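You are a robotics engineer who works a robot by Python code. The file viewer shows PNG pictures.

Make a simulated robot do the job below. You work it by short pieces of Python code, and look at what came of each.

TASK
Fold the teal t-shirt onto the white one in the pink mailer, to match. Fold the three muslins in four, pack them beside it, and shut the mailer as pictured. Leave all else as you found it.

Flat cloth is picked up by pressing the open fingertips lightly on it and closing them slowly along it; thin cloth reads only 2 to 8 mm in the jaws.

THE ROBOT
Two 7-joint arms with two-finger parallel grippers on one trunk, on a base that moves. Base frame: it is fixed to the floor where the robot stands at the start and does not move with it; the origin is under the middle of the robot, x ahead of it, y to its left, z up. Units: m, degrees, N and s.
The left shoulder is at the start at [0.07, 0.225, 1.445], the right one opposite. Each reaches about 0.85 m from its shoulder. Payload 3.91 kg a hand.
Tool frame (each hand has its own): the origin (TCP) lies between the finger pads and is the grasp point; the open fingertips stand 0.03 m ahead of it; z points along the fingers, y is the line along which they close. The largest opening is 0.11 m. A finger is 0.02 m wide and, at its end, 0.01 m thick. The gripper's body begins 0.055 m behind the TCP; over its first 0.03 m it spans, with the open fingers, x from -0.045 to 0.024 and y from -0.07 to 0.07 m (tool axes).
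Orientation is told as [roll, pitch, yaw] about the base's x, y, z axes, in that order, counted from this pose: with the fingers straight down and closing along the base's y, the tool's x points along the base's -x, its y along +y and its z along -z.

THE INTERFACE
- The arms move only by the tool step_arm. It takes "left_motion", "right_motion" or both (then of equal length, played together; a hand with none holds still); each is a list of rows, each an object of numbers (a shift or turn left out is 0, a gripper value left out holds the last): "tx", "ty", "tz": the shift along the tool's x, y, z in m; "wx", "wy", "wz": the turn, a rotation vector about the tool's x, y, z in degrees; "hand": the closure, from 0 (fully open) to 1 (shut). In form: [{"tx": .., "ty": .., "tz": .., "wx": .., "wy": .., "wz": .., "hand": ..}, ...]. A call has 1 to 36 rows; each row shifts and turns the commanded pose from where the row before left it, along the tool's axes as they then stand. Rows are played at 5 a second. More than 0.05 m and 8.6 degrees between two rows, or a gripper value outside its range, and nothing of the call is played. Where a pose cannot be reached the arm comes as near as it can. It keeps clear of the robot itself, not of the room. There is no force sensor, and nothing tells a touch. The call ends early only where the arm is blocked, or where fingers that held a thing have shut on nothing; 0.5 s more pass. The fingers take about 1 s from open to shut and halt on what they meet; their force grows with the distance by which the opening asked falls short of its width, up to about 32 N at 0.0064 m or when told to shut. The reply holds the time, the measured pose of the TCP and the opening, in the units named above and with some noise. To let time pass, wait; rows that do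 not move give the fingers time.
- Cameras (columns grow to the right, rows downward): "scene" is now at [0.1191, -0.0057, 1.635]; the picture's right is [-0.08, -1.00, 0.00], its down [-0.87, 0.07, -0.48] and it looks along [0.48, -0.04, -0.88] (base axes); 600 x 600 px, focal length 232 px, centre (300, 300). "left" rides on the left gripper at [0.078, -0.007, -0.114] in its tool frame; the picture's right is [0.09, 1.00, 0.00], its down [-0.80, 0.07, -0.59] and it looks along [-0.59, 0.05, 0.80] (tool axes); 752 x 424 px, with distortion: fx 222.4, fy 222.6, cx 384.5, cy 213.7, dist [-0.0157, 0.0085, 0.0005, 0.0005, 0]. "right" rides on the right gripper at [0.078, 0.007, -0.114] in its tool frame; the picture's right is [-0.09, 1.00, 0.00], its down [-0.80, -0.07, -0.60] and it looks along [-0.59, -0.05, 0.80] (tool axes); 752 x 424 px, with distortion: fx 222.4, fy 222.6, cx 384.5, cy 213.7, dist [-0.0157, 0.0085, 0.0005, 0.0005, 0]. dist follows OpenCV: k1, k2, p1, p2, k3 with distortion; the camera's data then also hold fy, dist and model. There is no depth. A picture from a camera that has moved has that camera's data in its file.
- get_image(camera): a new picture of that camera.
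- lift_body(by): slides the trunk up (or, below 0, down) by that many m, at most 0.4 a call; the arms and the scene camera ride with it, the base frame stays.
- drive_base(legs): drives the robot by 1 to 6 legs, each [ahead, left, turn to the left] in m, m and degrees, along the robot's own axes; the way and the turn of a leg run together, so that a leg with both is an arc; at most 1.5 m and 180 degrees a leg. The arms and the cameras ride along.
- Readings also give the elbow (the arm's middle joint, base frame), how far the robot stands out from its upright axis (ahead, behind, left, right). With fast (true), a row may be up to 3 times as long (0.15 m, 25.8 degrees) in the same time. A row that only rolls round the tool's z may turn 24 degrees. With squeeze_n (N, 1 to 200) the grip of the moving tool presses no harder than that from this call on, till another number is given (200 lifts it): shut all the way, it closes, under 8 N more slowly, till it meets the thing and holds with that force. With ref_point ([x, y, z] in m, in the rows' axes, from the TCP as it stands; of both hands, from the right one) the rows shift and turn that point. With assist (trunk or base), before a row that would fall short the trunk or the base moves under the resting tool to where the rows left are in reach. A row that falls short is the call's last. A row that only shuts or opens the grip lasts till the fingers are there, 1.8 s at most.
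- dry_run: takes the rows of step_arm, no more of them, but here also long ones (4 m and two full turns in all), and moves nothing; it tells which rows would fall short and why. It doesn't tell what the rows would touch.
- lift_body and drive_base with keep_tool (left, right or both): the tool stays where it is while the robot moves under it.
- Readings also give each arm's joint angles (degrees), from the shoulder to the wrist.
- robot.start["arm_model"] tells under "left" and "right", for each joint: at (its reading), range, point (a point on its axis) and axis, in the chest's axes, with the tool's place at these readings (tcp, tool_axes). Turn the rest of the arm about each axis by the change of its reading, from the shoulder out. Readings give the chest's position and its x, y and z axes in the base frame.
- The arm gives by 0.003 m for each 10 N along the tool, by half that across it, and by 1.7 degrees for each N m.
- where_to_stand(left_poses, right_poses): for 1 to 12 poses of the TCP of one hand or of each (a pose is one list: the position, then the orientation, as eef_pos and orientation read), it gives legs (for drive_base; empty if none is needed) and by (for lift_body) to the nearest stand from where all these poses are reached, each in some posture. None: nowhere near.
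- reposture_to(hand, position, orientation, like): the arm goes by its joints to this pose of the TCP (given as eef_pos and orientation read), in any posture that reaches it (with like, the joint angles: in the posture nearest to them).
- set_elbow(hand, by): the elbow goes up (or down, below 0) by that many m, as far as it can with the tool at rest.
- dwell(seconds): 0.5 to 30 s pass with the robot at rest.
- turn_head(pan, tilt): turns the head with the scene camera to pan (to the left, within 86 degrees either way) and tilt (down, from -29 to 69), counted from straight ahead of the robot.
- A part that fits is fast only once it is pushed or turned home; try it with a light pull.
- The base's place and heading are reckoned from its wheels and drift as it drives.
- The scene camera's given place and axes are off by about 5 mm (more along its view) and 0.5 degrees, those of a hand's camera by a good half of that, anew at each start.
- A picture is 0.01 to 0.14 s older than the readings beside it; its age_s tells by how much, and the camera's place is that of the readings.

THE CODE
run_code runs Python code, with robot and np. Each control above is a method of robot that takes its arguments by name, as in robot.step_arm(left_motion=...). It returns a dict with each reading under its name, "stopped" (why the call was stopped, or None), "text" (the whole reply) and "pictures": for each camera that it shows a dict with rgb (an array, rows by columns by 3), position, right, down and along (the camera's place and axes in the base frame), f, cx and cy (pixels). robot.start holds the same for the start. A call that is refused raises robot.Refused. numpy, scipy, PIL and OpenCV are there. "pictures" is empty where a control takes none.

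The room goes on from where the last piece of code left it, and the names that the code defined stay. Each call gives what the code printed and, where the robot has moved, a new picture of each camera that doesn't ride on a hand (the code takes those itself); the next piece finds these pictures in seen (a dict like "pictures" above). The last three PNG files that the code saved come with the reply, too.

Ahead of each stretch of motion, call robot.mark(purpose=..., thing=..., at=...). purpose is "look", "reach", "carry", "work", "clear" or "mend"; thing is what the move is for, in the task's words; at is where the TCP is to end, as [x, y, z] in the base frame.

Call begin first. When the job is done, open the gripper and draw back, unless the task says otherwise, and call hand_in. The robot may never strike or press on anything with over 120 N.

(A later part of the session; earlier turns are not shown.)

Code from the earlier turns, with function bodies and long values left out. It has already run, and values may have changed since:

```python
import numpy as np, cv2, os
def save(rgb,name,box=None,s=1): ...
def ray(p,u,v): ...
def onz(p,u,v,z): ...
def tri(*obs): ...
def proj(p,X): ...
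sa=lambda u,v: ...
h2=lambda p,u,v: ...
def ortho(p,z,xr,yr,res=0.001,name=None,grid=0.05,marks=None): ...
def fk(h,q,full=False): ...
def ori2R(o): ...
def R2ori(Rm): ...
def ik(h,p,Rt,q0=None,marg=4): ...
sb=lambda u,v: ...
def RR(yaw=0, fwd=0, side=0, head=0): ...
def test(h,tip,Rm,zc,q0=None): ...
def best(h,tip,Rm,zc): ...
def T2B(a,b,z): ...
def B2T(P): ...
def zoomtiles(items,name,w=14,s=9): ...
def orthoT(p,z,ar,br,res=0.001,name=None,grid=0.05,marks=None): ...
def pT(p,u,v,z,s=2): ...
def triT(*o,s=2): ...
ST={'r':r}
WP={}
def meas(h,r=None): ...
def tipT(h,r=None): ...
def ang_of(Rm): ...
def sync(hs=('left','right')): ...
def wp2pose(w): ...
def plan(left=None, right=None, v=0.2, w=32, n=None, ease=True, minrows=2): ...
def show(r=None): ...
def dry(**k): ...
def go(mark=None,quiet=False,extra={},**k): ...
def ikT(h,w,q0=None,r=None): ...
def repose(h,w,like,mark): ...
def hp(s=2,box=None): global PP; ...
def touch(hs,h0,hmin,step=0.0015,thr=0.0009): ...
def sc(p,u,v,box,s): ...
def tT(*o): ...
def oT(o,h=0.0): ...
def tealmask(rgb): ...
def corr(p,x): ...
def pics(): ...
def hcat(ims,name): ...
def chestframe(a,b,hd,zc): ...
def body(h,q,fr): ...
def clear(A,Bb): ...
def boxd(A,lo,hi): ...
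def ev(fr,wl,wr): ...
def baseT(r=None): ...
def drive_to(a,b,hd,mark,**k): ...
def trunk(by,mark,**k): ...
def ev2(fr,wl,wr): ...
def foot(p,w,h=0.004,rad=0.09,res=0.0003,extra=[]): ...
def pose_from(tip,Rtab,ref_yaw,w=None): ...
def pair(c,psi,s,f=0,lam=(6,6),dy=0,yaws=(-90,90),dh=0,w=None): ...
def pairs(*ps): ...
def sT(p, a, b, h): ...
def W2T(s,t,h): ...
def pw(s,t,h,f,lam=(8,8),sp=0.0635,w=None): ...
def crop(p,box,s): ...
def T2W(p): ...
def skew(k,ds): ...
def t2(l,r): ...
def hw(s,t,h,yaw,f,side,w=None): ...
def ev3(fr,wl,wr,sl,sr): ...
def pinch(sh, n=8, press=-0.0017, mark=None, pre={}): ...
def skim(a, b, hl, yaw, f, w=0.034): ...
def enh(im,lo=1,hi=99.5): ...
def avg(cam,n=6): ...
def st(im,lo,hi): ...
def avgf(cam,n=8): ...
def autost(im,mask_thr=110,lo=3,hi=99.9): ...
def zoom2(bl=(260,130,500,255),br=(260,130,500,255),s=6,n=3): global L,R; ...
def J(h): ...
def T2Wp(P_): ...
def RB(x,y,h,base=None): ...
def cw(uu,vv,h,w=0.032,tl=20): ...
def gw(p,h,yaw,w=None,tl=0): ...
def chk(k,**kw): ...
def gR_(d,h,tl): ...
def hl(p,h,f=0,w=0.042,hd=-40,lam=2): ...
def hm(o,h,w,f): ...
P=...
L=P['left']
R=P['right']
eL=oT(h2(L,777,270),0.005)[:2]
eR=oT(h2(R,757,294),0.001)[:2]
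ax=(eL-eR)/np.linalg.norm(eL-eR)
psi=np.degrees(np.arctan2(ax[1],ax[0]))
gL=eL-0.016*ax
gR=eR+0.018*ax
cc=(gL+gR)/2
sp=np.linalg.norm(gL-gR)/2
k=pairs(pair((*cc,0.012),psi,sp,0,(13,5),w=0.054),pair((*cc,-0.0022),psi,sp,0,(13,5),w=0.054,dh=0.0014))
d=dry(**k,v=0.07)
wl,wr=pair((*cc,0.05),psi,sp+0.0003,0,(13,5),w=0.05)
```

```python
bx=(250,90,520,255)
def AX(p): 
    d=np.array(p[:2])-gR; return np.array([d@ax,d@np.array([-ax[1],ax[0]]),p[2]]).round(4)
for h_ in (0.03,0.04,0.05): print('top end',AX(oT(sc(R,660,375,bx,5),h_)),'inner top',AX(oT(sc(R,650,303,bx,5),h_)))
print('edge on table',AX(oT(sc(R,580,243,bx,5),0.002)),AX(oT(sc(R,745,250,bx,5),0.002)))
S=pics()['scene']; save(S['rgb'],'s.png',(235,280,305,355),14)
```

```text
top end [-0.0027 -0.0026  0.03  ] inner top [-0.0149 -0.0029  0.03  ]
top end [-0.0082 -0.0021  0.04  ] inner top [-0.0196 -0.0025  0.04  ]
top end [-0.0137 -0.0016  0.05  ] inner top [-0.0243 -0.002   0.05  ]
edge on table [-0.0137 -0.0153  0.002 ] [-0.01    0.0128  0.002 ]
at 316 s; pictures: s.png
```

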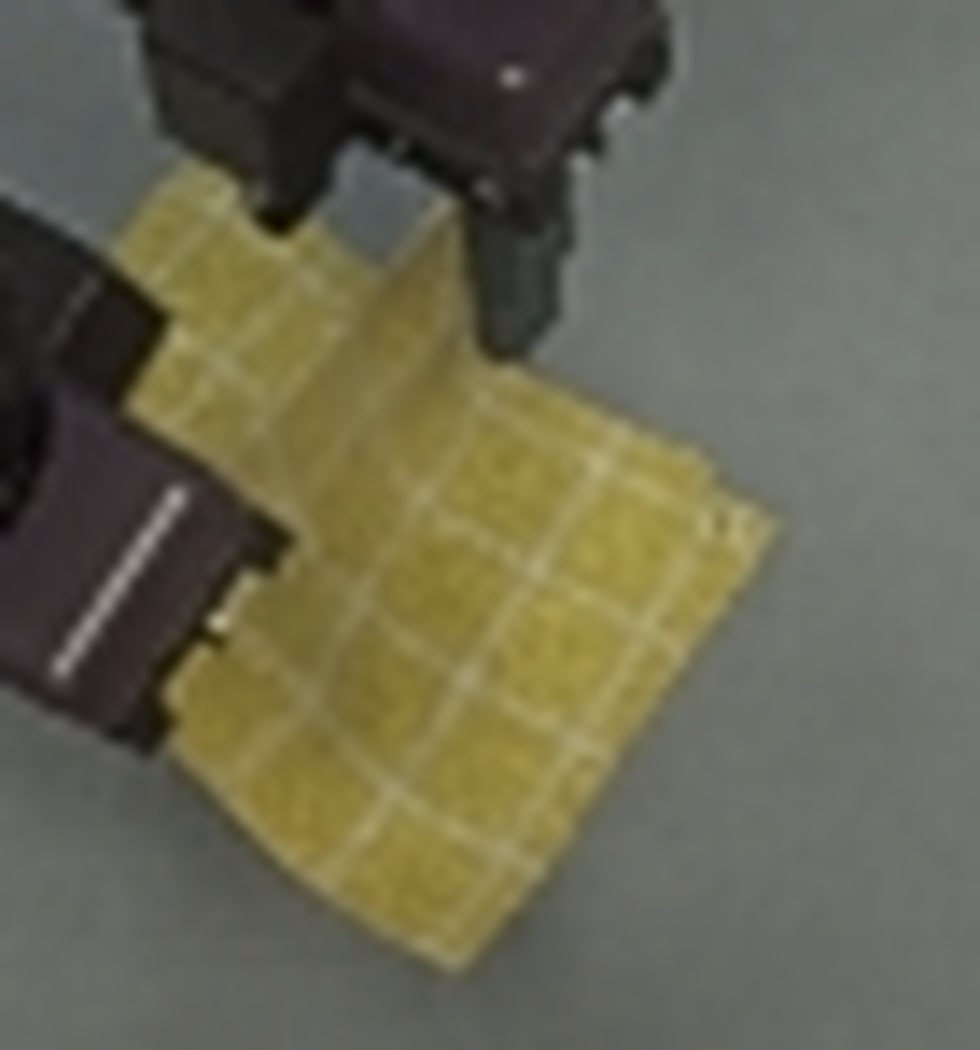

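```python
pr=gR+0.002*ax-0.002*np.array([-ax[1],ax[0]])
w=gw(pr,0.010,psi,0.042,5); print(np.round(w,3),np.round(WP['right'],3))
d=dry(right=w,v=0.08)
if 'every row' in d['text'] and abs(w[3]-WP['right'][3])<10:
    go(right=w,v=0.08,mark=('mend','yellow muslin'))
    R=avgf('right',2); save(R['rgb'],'a.png',bx,4)
    go(right=[None]*6+[0.0],n=2,ease=False,extra=dict(squeeze_n=12))
    zoom2(bx,bx,4,2)
```

```text
[ 2.24000e-01  6.76000e-01  1.00000e-02  1.42231e+02 -3.95100e+00
  3.06700e+00  4.20000e-02] [ 2.24000e-01  6.73000e-01  5.00000e-02  1.42231e+02 -3.95100e+00
  3.06700e+00  5.00000e-02]
rows 4 every row is in reach
L tip [0.1527 0.7294 0.0552] cmd [0.1527 0.7293 0.055 ] ang [-37.3  10.6  -7.8] w 0.0023 q [  79   46 -108  118  -58  -26  118]
R tip [0.2236 0.6774 0.0101] cmd [0.2238 0.6765 0.01  ] ang [142.4  -4.1   2.7] w 0.0437 q [  84   -9 -122   61  -58   13   21]
t 317.1 chest [0.1327, 0.59, 1.2676] stopped None
L tip [0.1527 0.7295 0.0551] cmd [0.1527 0.7293 0.055 ] ang [-37.4  10.5  -7.7] w 0.0023 q [  79   46 -108  118  -58  -26  118]
R tip [0.2241 0.6776 0.0106] cmd [0.2238 0.6765 0.01  ] ang [142.4  -3.9   2.9] w 0.0035 q [  84   -9 -122   62  -58   13   21]
t 321.0 chest [0.1326, 0.5899, 1.2675] stopped None
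at 321 s; pictures: scene, a.png, l.png, r.png
```

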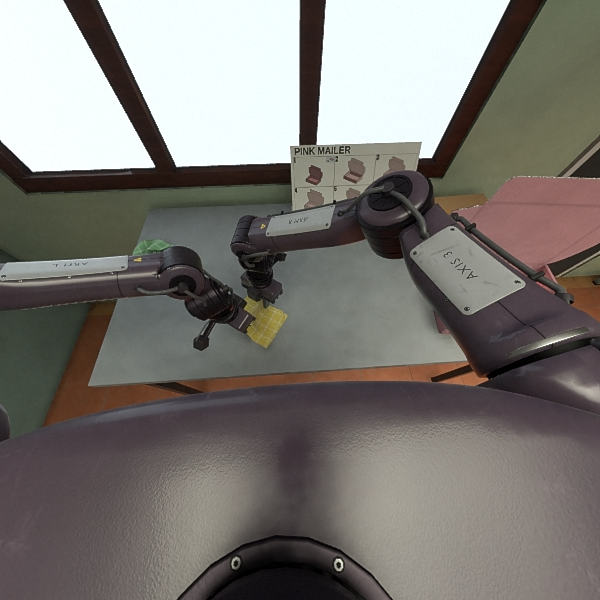

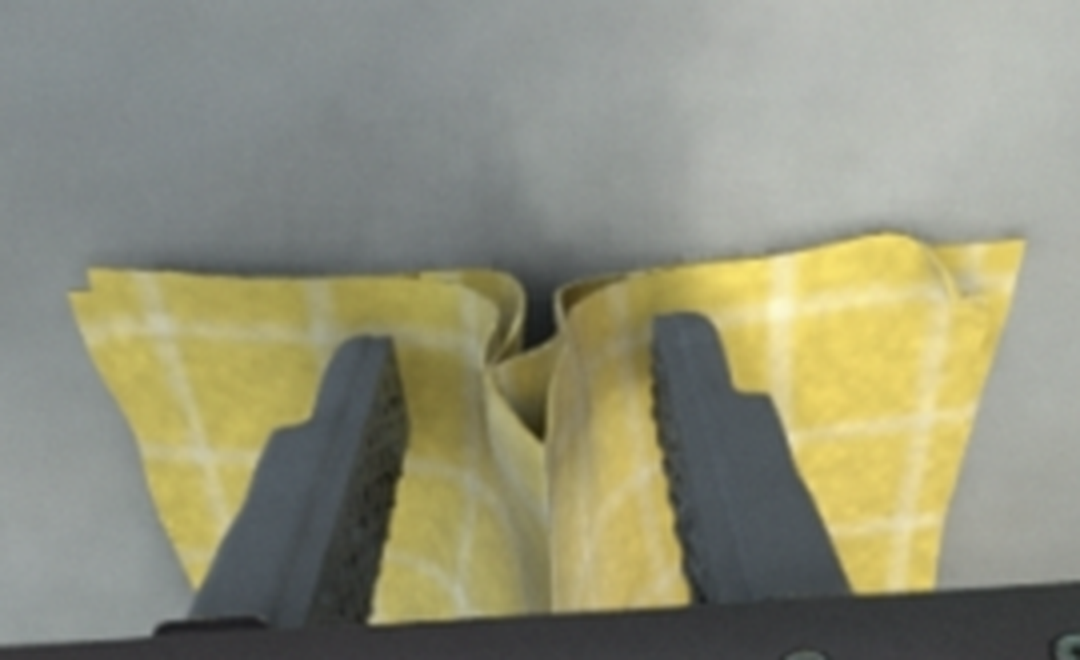

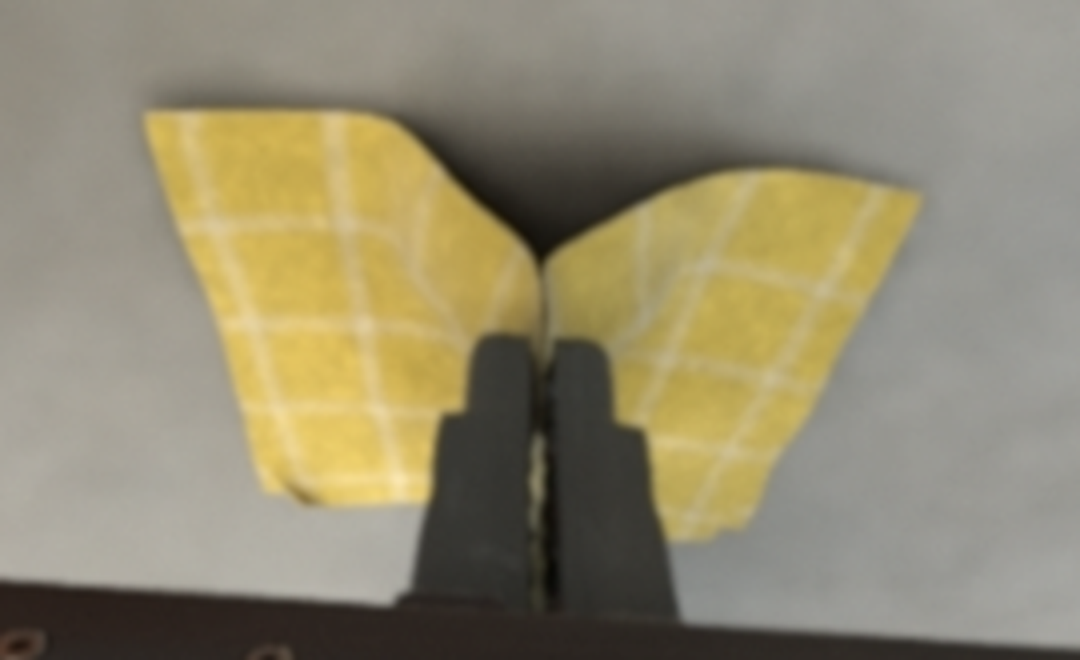

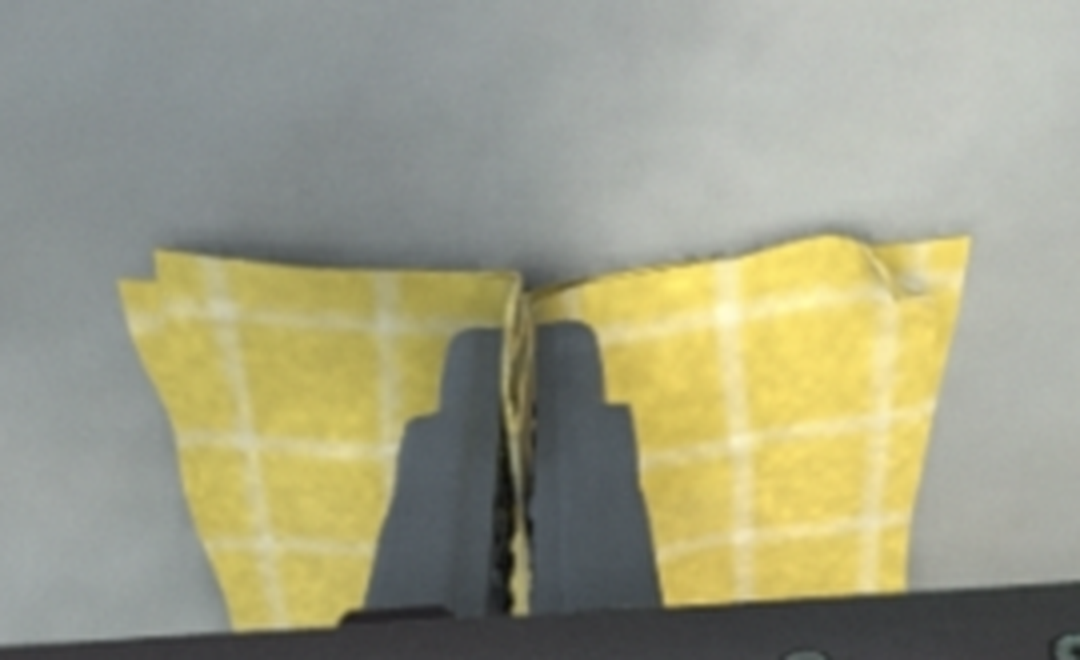

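```python
pl=WP['left'][:2].copy(); cc=(pl+pr)/2; ax2=(pl-pr)/np.linalg.norm(pl-pr); psi2=np.degrees(np.arctan2(ax2[1],ax2[0])); print(np.linalg.norm(pl-pr),psi2)
sp=0.0465; DH=0.02
k=pairs(pair((*cc,0.06),psi2,0.0455,0,(13,5),dh=0.03),pair((cc[0],cc[1]-0.004,0.11),psi2-2,sp,2,(12,6),dh=DH))
d=dry(**k,v=0.12)
if chk(k,v=0.12)>0.02 and 'every row' in d['text']:
    go(**k,v=0.12,mark=('work','yellow muslin'))
    zoom2((290,80,480,240),(290,80,480,240),5,2)
```

```text
0.08860169714302009 143.41845988776748
rows 5 every row is in reach
min clear 0.038 lid 0.222 (0, 0, 0.043, [87, 46, -103, 124, -70, -19, 128], [94, 0, -114, 75, -63, 14, 25])
L tip [0.152  0.7278 0.121 ] cmd [0.1519 0.7279 0.12  ] ang [-38.5  10.8  -5.8] w 0.0023 q [  87   46 -103  125  -70  -20  128]
R tip [0.2237 0.6711 0.1011] cmd [0.2246 0.6699 0.1   ] ang [141.8  -3.4   5.1] w 0.0035 q [  95   -1 -115   76  -62   15   26]
t 322.4 chest [0.1326, 0.5896, 1.2679] stopped None
at 322 s; pictures: scene, l.png, r.png
```

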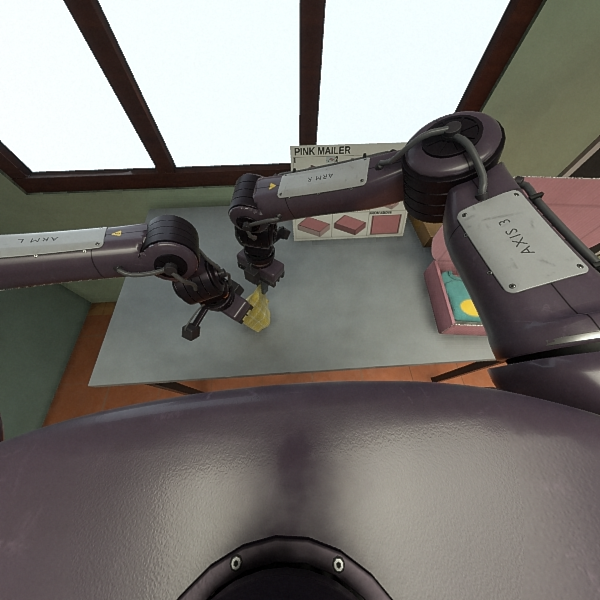

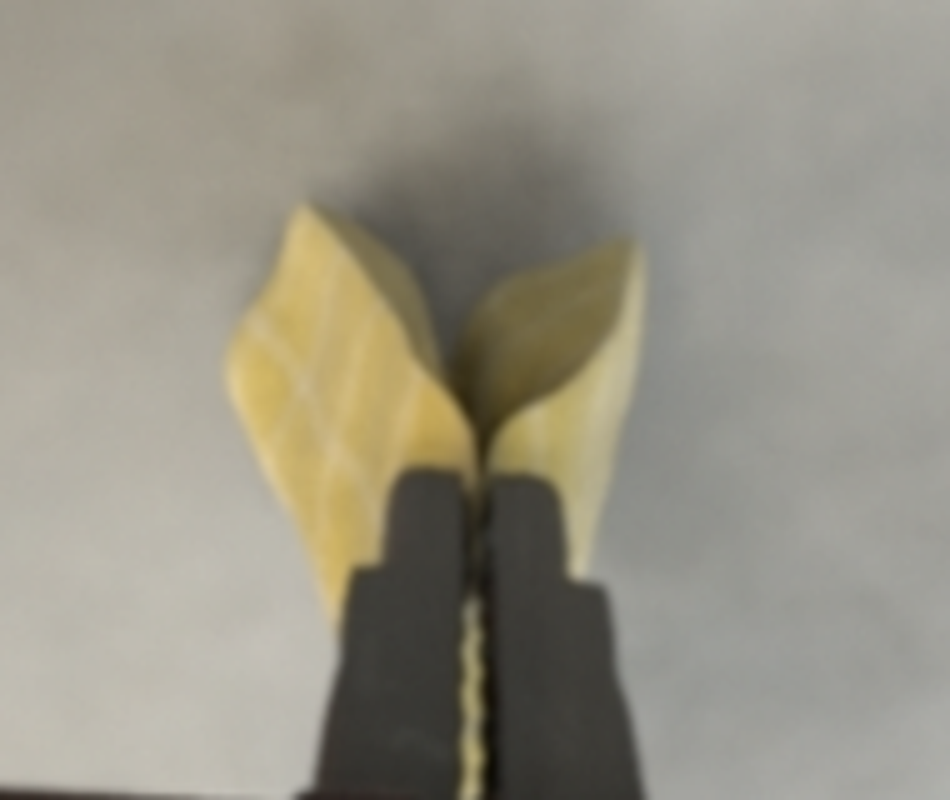

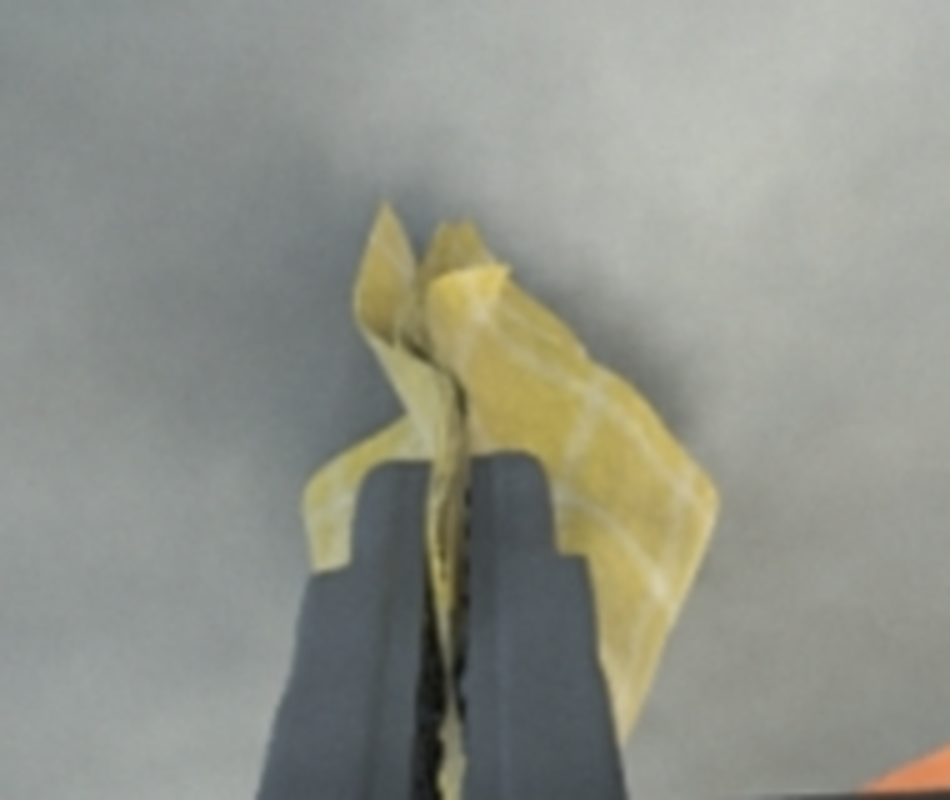

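```python
hd=baseT()[2]; ce=RB(0.43,0,0.2)
ps=[pair(((cc[0]+ce[0])/2,(cc[1]+ce[1])/2,0.17),(psi2+90+hd)/2,sp,10,(11,6.5),dh=DH),pair(ce,90+hd,sp,16,(11,7),dh=DH)]
k=pairs(*ps); d=dry(**k,v=0.18,w=38)
if chk(k,v=0.18,w=38)>0.02 and 'every row' in d['text']:
    go(**k,v=0.18,w=38,mark=('carry','yellow muslin'))
    if ST['r']['right_gripper_width']>0.0029:
        drive_to(-0.42,-0.05,-7,('carry','yellow muslin'))
    P=hp(2); save(P['scene']['rgb'],'s.png',(150,170,450,400),4)
```

```text
rows 9 every row is in reach
min clear 0.039 lid 0.18 (0, 0, 0.043, [98, 36, -98, 123, -72, -11, 85], [101, 31, -104, 121, -70, -12, 88])
L tip [0.1827 0.6493 0.2102] cmd [0.1838 0.6503 0.21  ] ang [-91.4  15.8 -11.3] w 0.0023 q [ 105   34 -104  124  -67   -9   87]
R tip [0.1816 0.5582 0.1911] cmd [0.1814 0.5574 0.19  ] ang [88.9 16.3  6.7] w 0.0035 q [ 101   31 -104  121  -71  -12   88]
t 325.9 chest [0.1325, 0.5888, 1.2679] stopped None
base [-0.406 -0.026 -6.4  ]
L tip [ 0.0229 -0.0299  0.2093] cmd [ 0.0229 -0.0299  0.2093] ang [-96.2  14.8 -12.6] w 0.0023 q [ 105   34 -104  124  -67   -9   87]
R tip [ 0.0136 -0.1205  0.1909] cmd [ 0.0136 -0.1205  0.1909] ang [84.2 16.7  5.2] w 0.0035 q [ 101   31 -104  121  -71  -12   88]
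t 329.9 chest [0.0357, -0.0663, 1.2679] stopped None
at 330 s; pictures: scene, l.png, r.png, s.png
```

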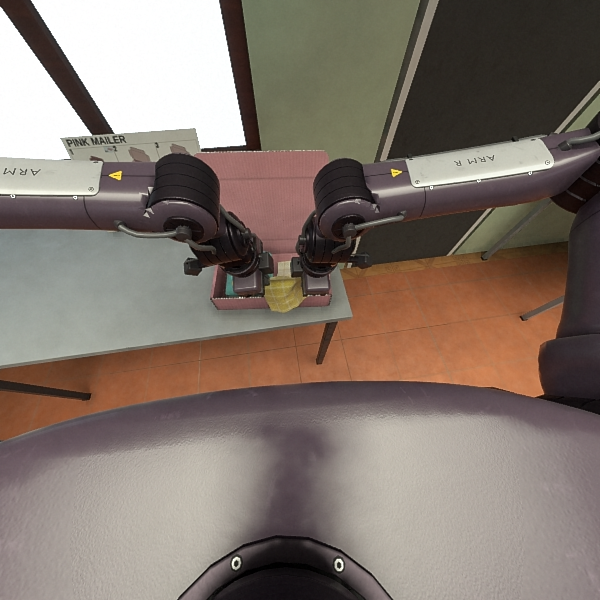

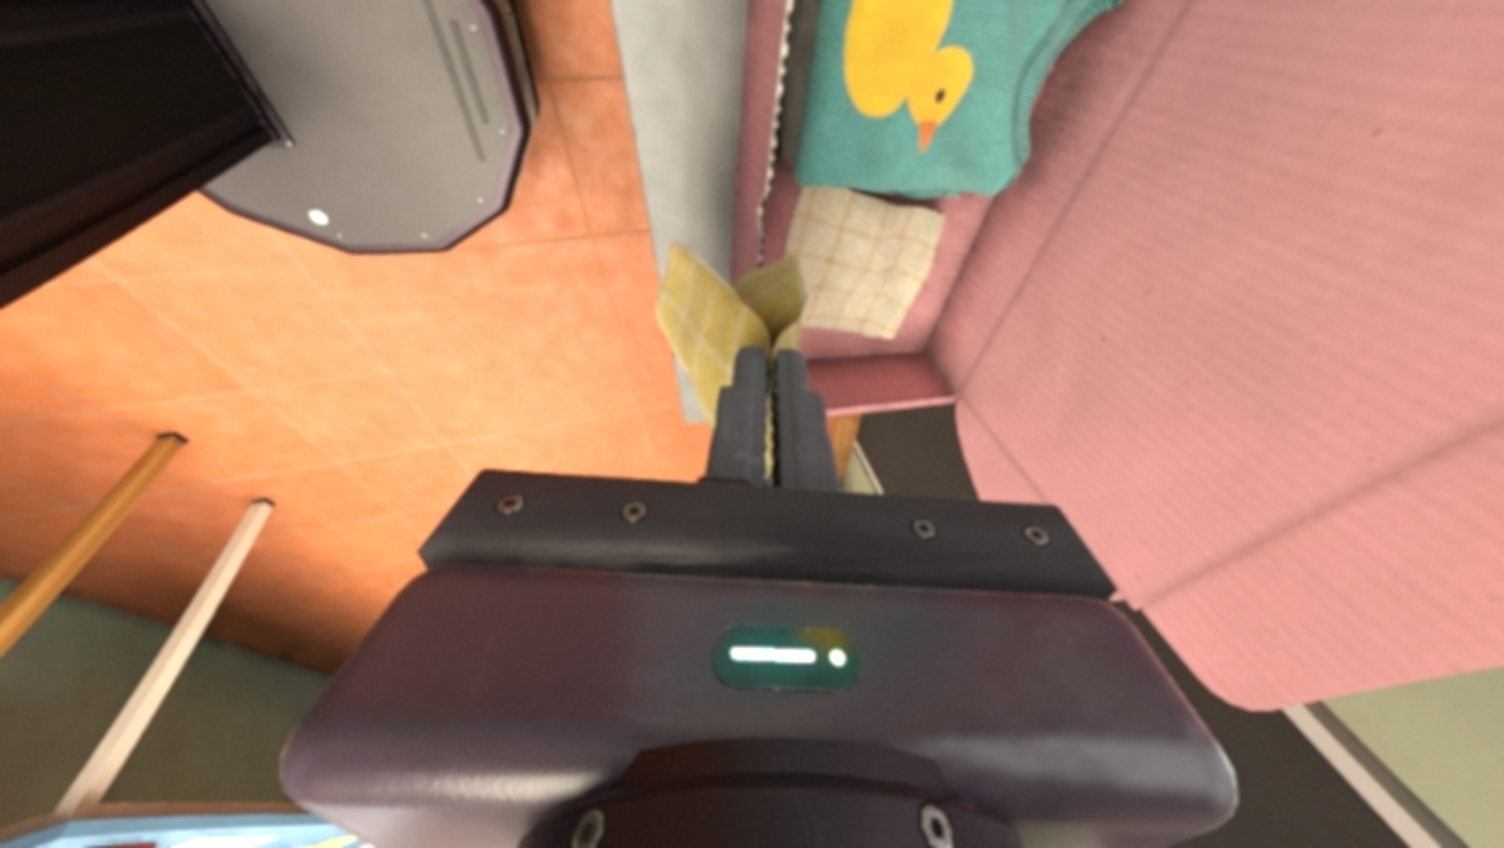

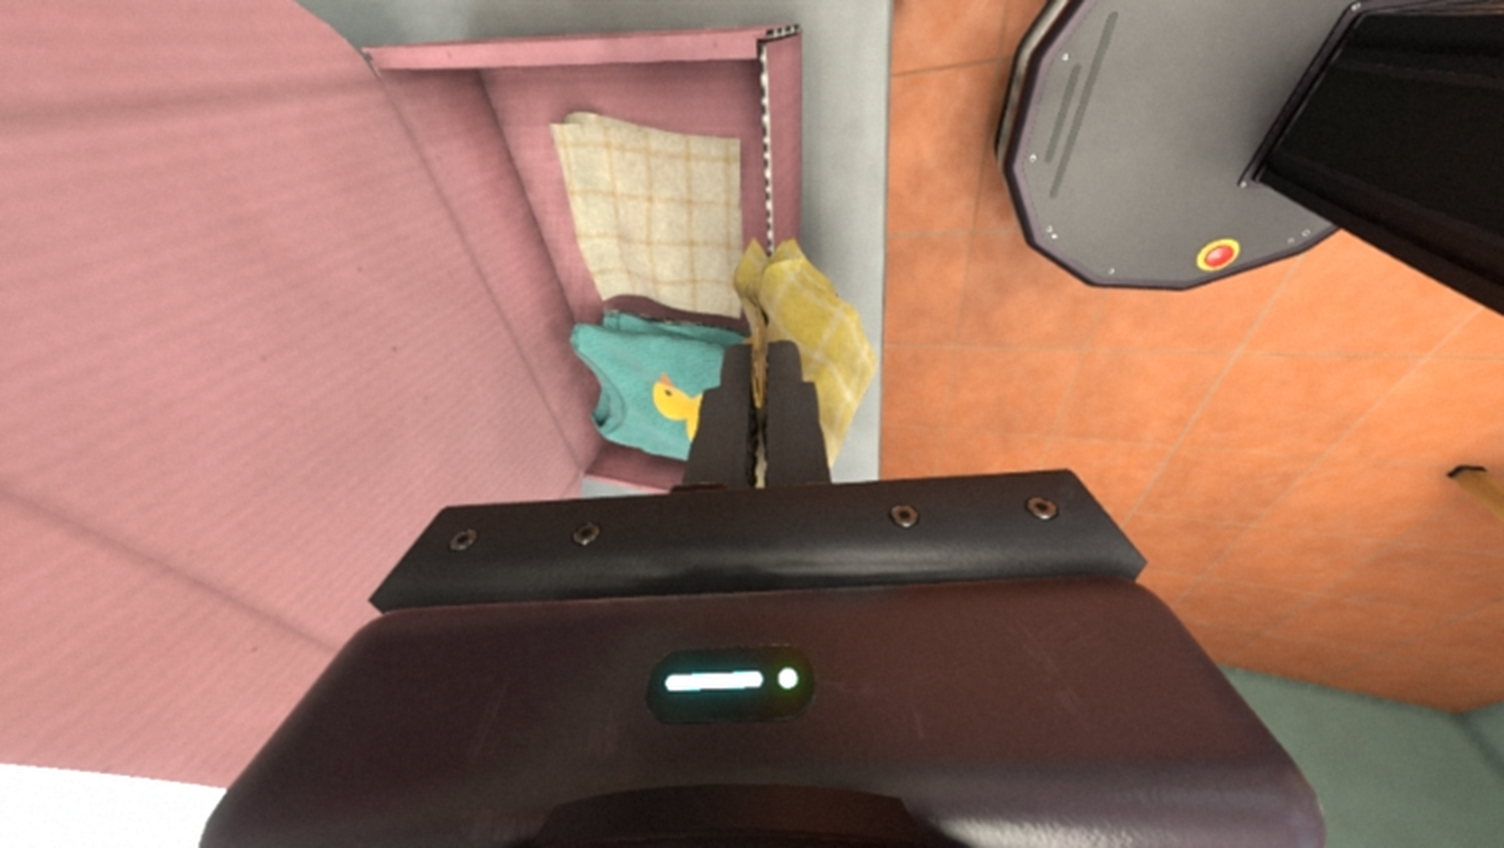

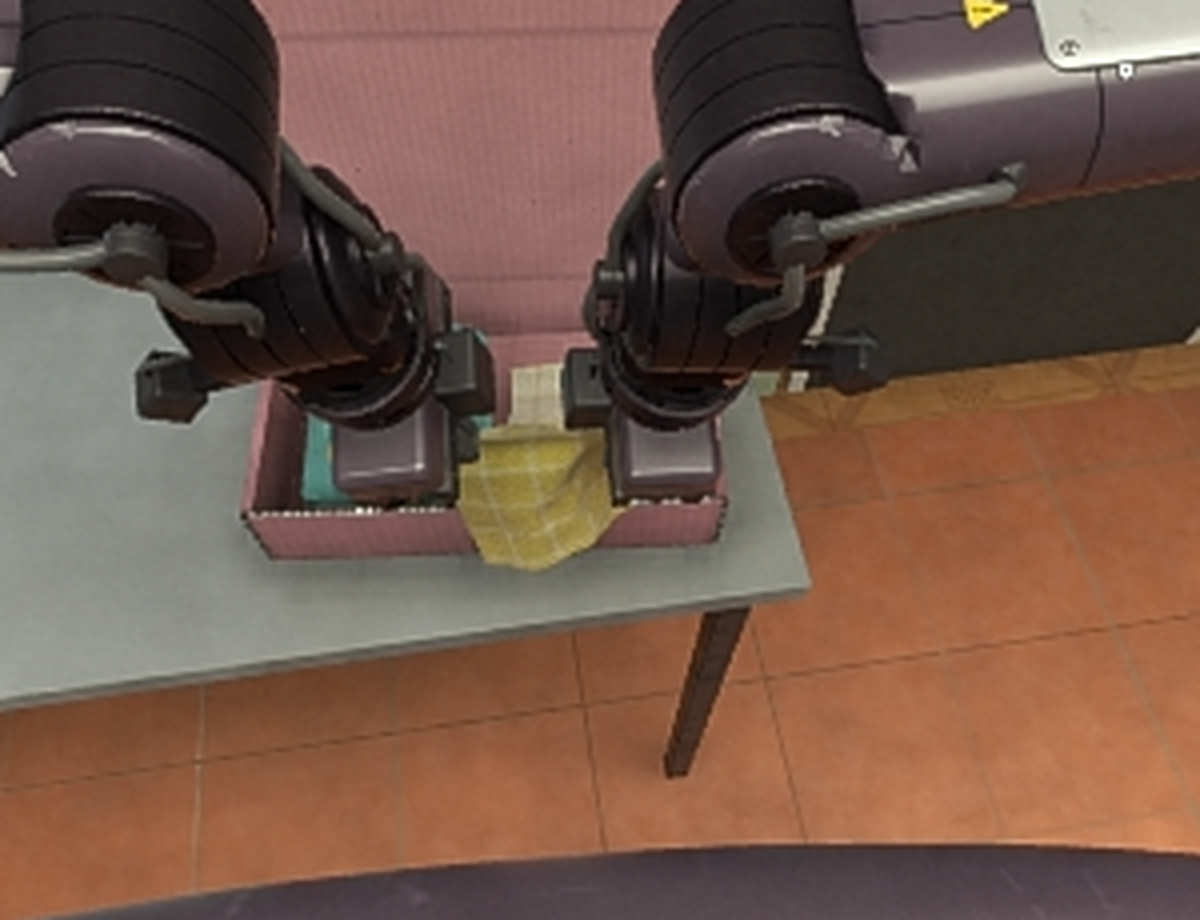

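```python
L=P['left'];R=P['right'];S=P['scene']
fw_=np.array([oT(h2(R,764,62),0.077),oT(h2(R,771,240),0.077),oT(h2(L,762,260),0.077),oT(h2(L,790,5),0.077),oT(sc(S,243,514,(150,170,450,400),4),0.077)])
m_,c_=np.polyfit(fw_[:,1],fw_[:,0],1); print(fw_,np.degrees(np.arctan(m_)))
cn=oT(h2(R,758,58),0.075); print('corner',cn)
WD=-np.degrees(np.arctan(m_)); es=np.array([np.cos(np.radians(WD)),np.sin(np.radians(WD))]); et=np.array([-es[1],es[0]])
WO=cn[:2]+0.018*es+0.243*et; print(WO,WD)
print('hinge',[T2W(oT(o,0.08)) for o in (h2(R,378,72),h2(R,583,470),h2(L,955,400),h2(L,1190,5))])
print('cream',T2W(oT(h2(R,740,140),0.007)),T2W(oT(h2(R,741,318),0.007)),T2W(tT(h2(R,551,124),h2(L,892,339))[0]),T2W(tT(h2(R,603,300),h2(L,944,214))[0]))
print('tips',T2W(tipT('left')),T2W(tipT('right')))
```

```text
[[ 0.032  -0.2012  0.077 ]
 [ 0.0436 -0.1247  0.077 ]
 [ 0.0525 -0.0615  0.077 ]
 [ 0.0688  0.0536  0.077 ]
 [ 0.0837  0.1417  0.077 ]] 8.468896702278098
corner [ 0.035  -0.2029  0.075 ]
[0.08859094 0.03479941] -8.468896702278098
hinge [array([ 0.1949, -0.2429,  0.08  ]), array([0.1951, 0.0862, 0.08  ]), array([ 0.1904, -0.2448,  0.08  ]), array([0.1917, 0.0374, 0.08  ])]
cream [ 0.0171 -0.1981  0.007 ] [ 0.0285 -0.0699  0.007 ] [ 0.1377 -0.2101  0.0244] [ 0.1362 -0.0892  0.0308]
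tips [-0.0555 -0.0737  0.2093] [-0.0513 -0.1647  0.1909]
at 330 s; pictures: none, as the robot has not moved
```

```python
TM=-0.147
def pw2(s,h,f,dh=0,ds=0,w=None,lam=(11,7),sp_=None,tm=None):
    sp_=sp_ or sp; tm=TM if tm is None else tm
    return hw(s+ds/2,tm+sp_,h+dh/2,-90,f,-lam[0],w),hw(s-ds/2,tm-sp_,h-dh/2,90,f,lam[1],w)
path=[(-0.062,0.172,16,0.02,0),(-0.058,0.143,15,0.02,0),(-0.02,0.127,14,0.018,0.003),(0.033,0.095,12,0.012,0.01),(0.073,0.054,12,0.008,0.015),(0.095,0.031,12,0.008,0.017)]
k=pairs(*[pw2(*p_) for p_ in path]); d=dry(**k,v=0.13)
if 'every row' in d['text']:
    go(**k,v=0.13,mark=('carry','yellow muslin'))
    P=hp(2); save(P['scene']['rgb'],'s.png',(200,220,360,330),7)
```

```text
rows 12 every row is in reach
L tip [ 0.174  -0.0836  0.0349] cmd [ 0.1762 -0.0798  0.035 ] ang [-99.   10.1 -12.9] w 0.0023 q [  84   12 -116   69  -47    0   56]
R tip [ 0.1453 -0.1694  0.0265] cmd [ 0.1457 -0.1693  0.027 ] ang [81.6 13.1  5.2] w 0.0035 q [  84   22 -115   78  -50   -7   58]
t 332.6 chest [0.0363, -0.0677, 1.2679] stopped None
at 333 s; pictures: scene, l.png, r.png, s.png
```

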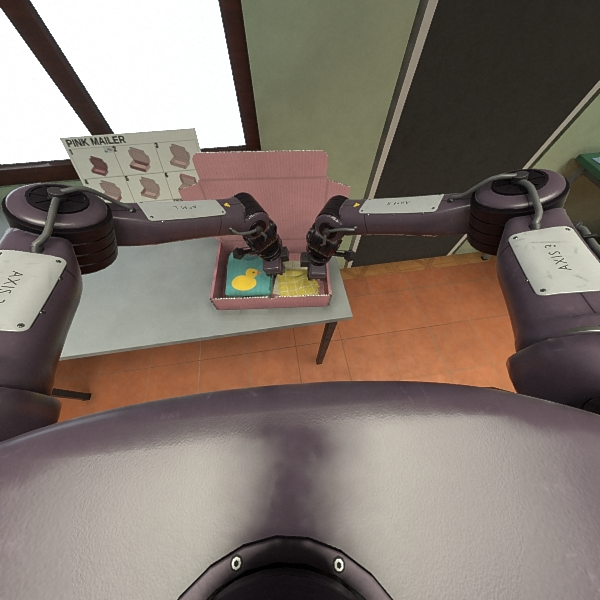

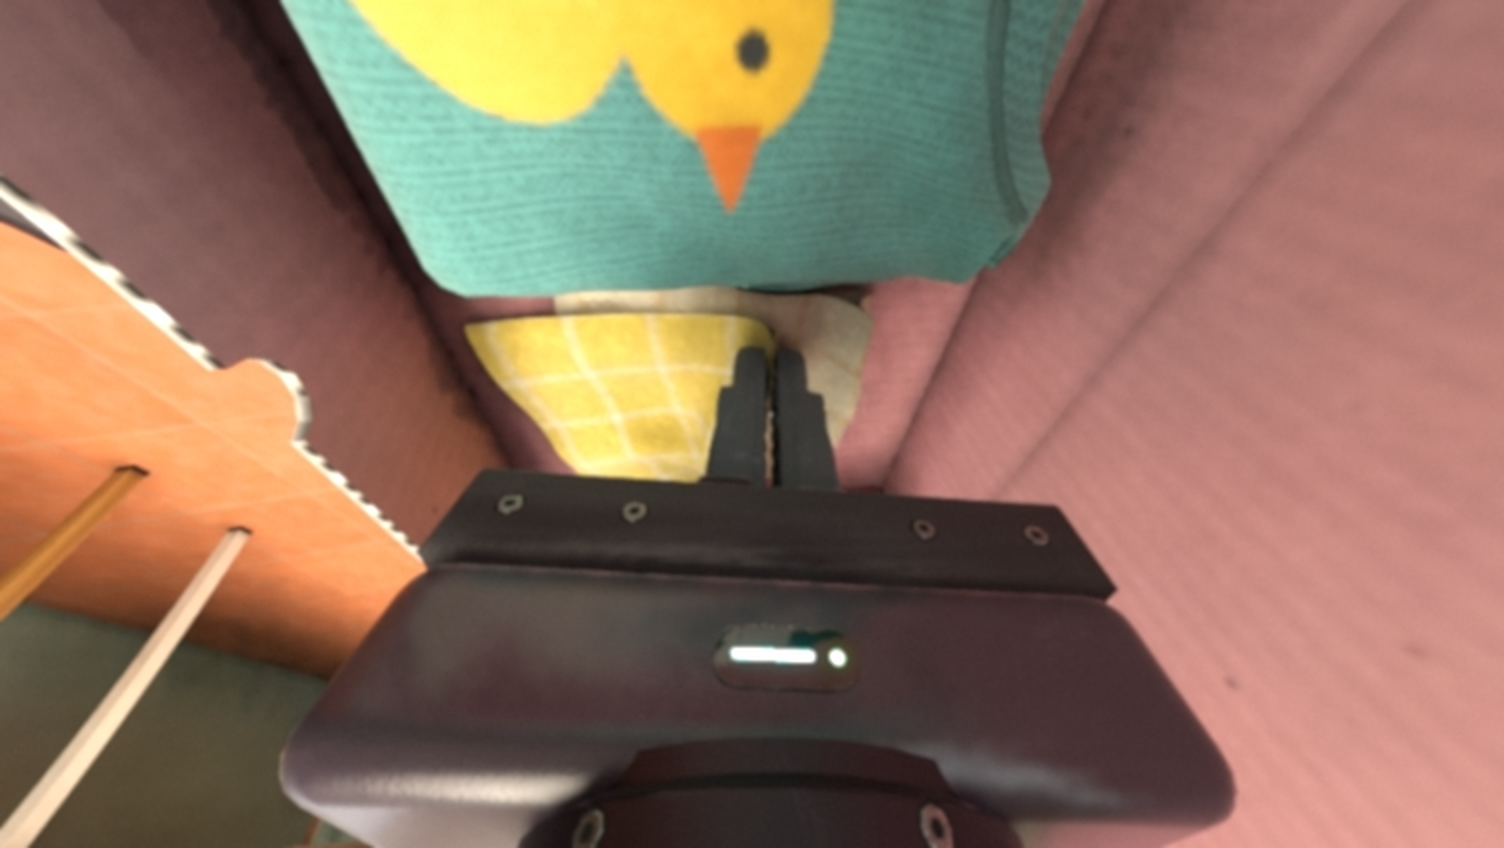

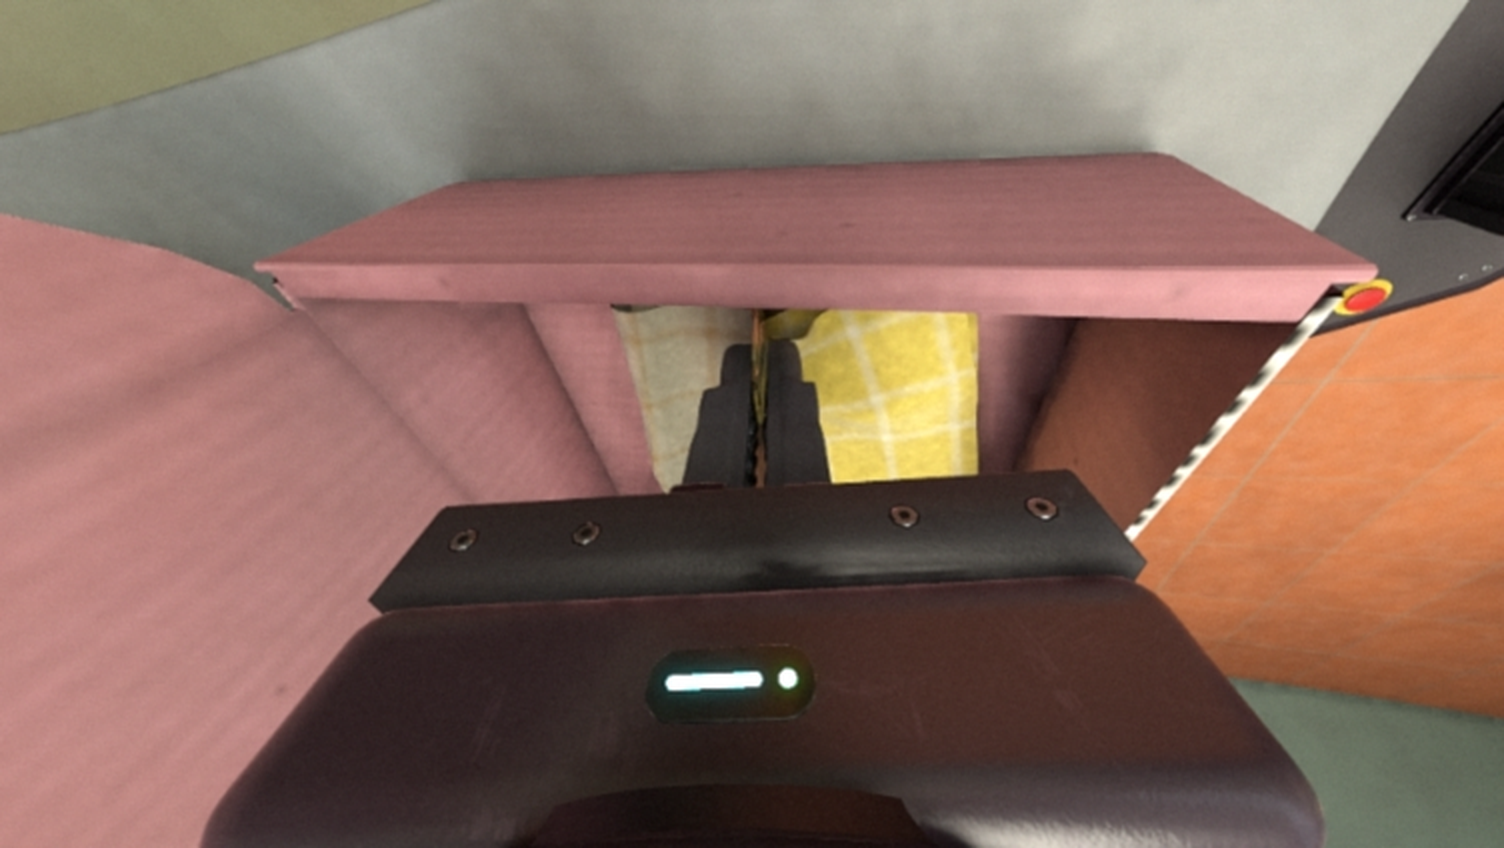

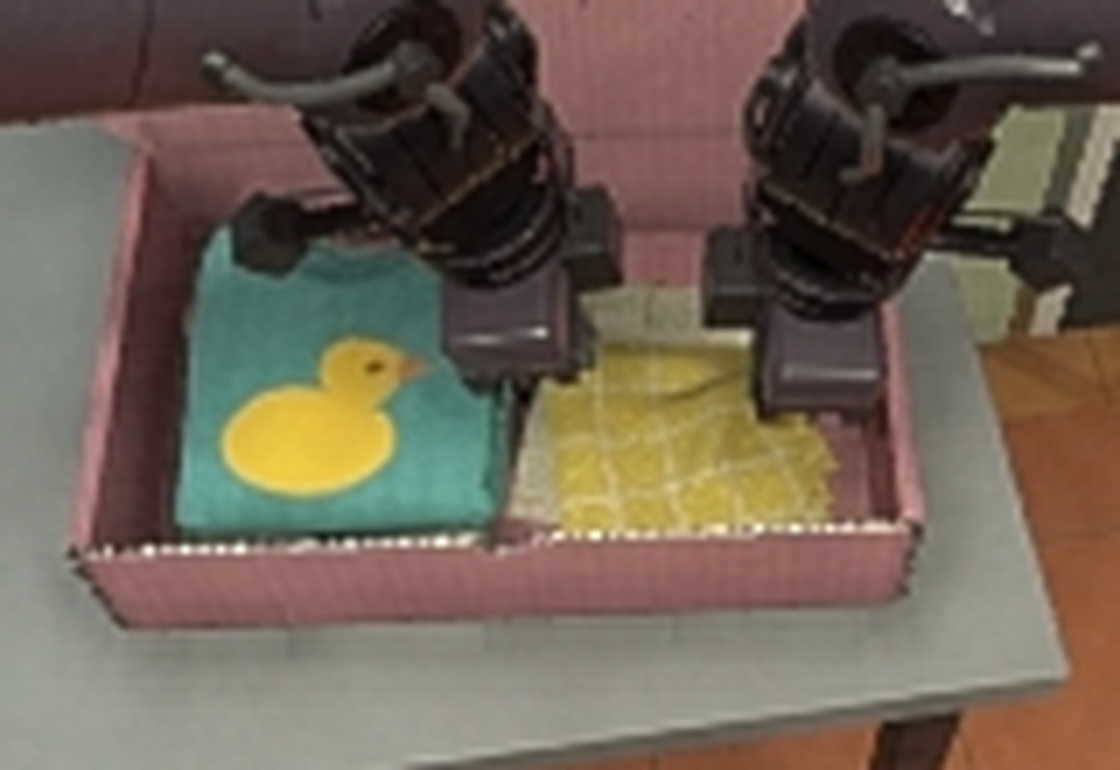

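```python
L=P['left'];R=P['right']
print('front-left',T2W(oT(h2(L,465,327),0.012)),'left edge',T2W(oT(h2(L,650,314),0.02)),'front mid',T2W(oT(h2(L,578,474),0.008)),T2W(oT(h2(R,977,470),0.008)),'front right',T2W(oT(h2(R,977,316),0.01)))
print('cream FL',T2W(oT(h2(L,555,298),0.007)),'tips',T2W(tipT('left')),T2W(tipT('right')))
```

```text
front-left [-0.0022 -0.0974  0.012 ] left edge [ 0.0609 -0.0901  0.02  ] front mid [ 0.0134 -0.1912  0.008 ] [-0.0014 -0.1267  0.008 ] front right [ 0.0158 -0.2061  0.01  ]
cream FL [ 0.0282 -0.0904  0.007 ] tips [ 0.1019 -0.1046  0.0349] [ 0.0861 -0.1936  0.0265]
at 333 s; pictures: none, as the robot has not moved
```

```python
sync(); TM=-0.144
k=pairs(pw2(0.1095,0.022,12,0.010,0.033,sp_=0.045)); d=dry(**k,v=0.06)
if 'every row' in d['text']:
    go(**k,v=0.06,mark=('carry','yellow muslin'),quiet=True)
    go(**pairs(pw2(0.119,0.027,15,0.010,0.033,0.024,sp_=0.045)),n=2,mark=('clear','yellow muslin'),quiet=True)
    k=pairs(pw2(0.132,0.039,20,0.008,0.024,0.026,sp_=0.046),pw2(0.145,0.046,23,0.006,0.008,0.028,sp_=0.047),pw2(0.14,0.075,21,0,0,0.034,sp_=0.05),pw2(0.10,0.11,16,0,0,0.04,(8,6),0.06))
    go(**k,v=0.1)
    P=hp(2); save(P['scene']['rgb'],'s.png',(200,220,360,330),7)
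```

```text
rows 4 every row is in reach
L tip [ 0.1766 -0.0609  0.1105] cmd [ 0.1751 -0.063   0.11  ] ang [-97.8  14.7 -10. ] w 0.0394 q [  93   18 -113   82  -54   -4   61]
R tip [ 0.1576 -0.1826  0.1108] cmd [ 0.1575 -0.1817  0.11  ] ang [82.  16.5  3.7] w 0.0406 q [  93   27 -111   87  -57   -8   61]
t 337.5 chest [0.0363, -0.0676, 1.2678] stopped None
at 338 s; pictures: scene, l.png, r.png, s.png
```

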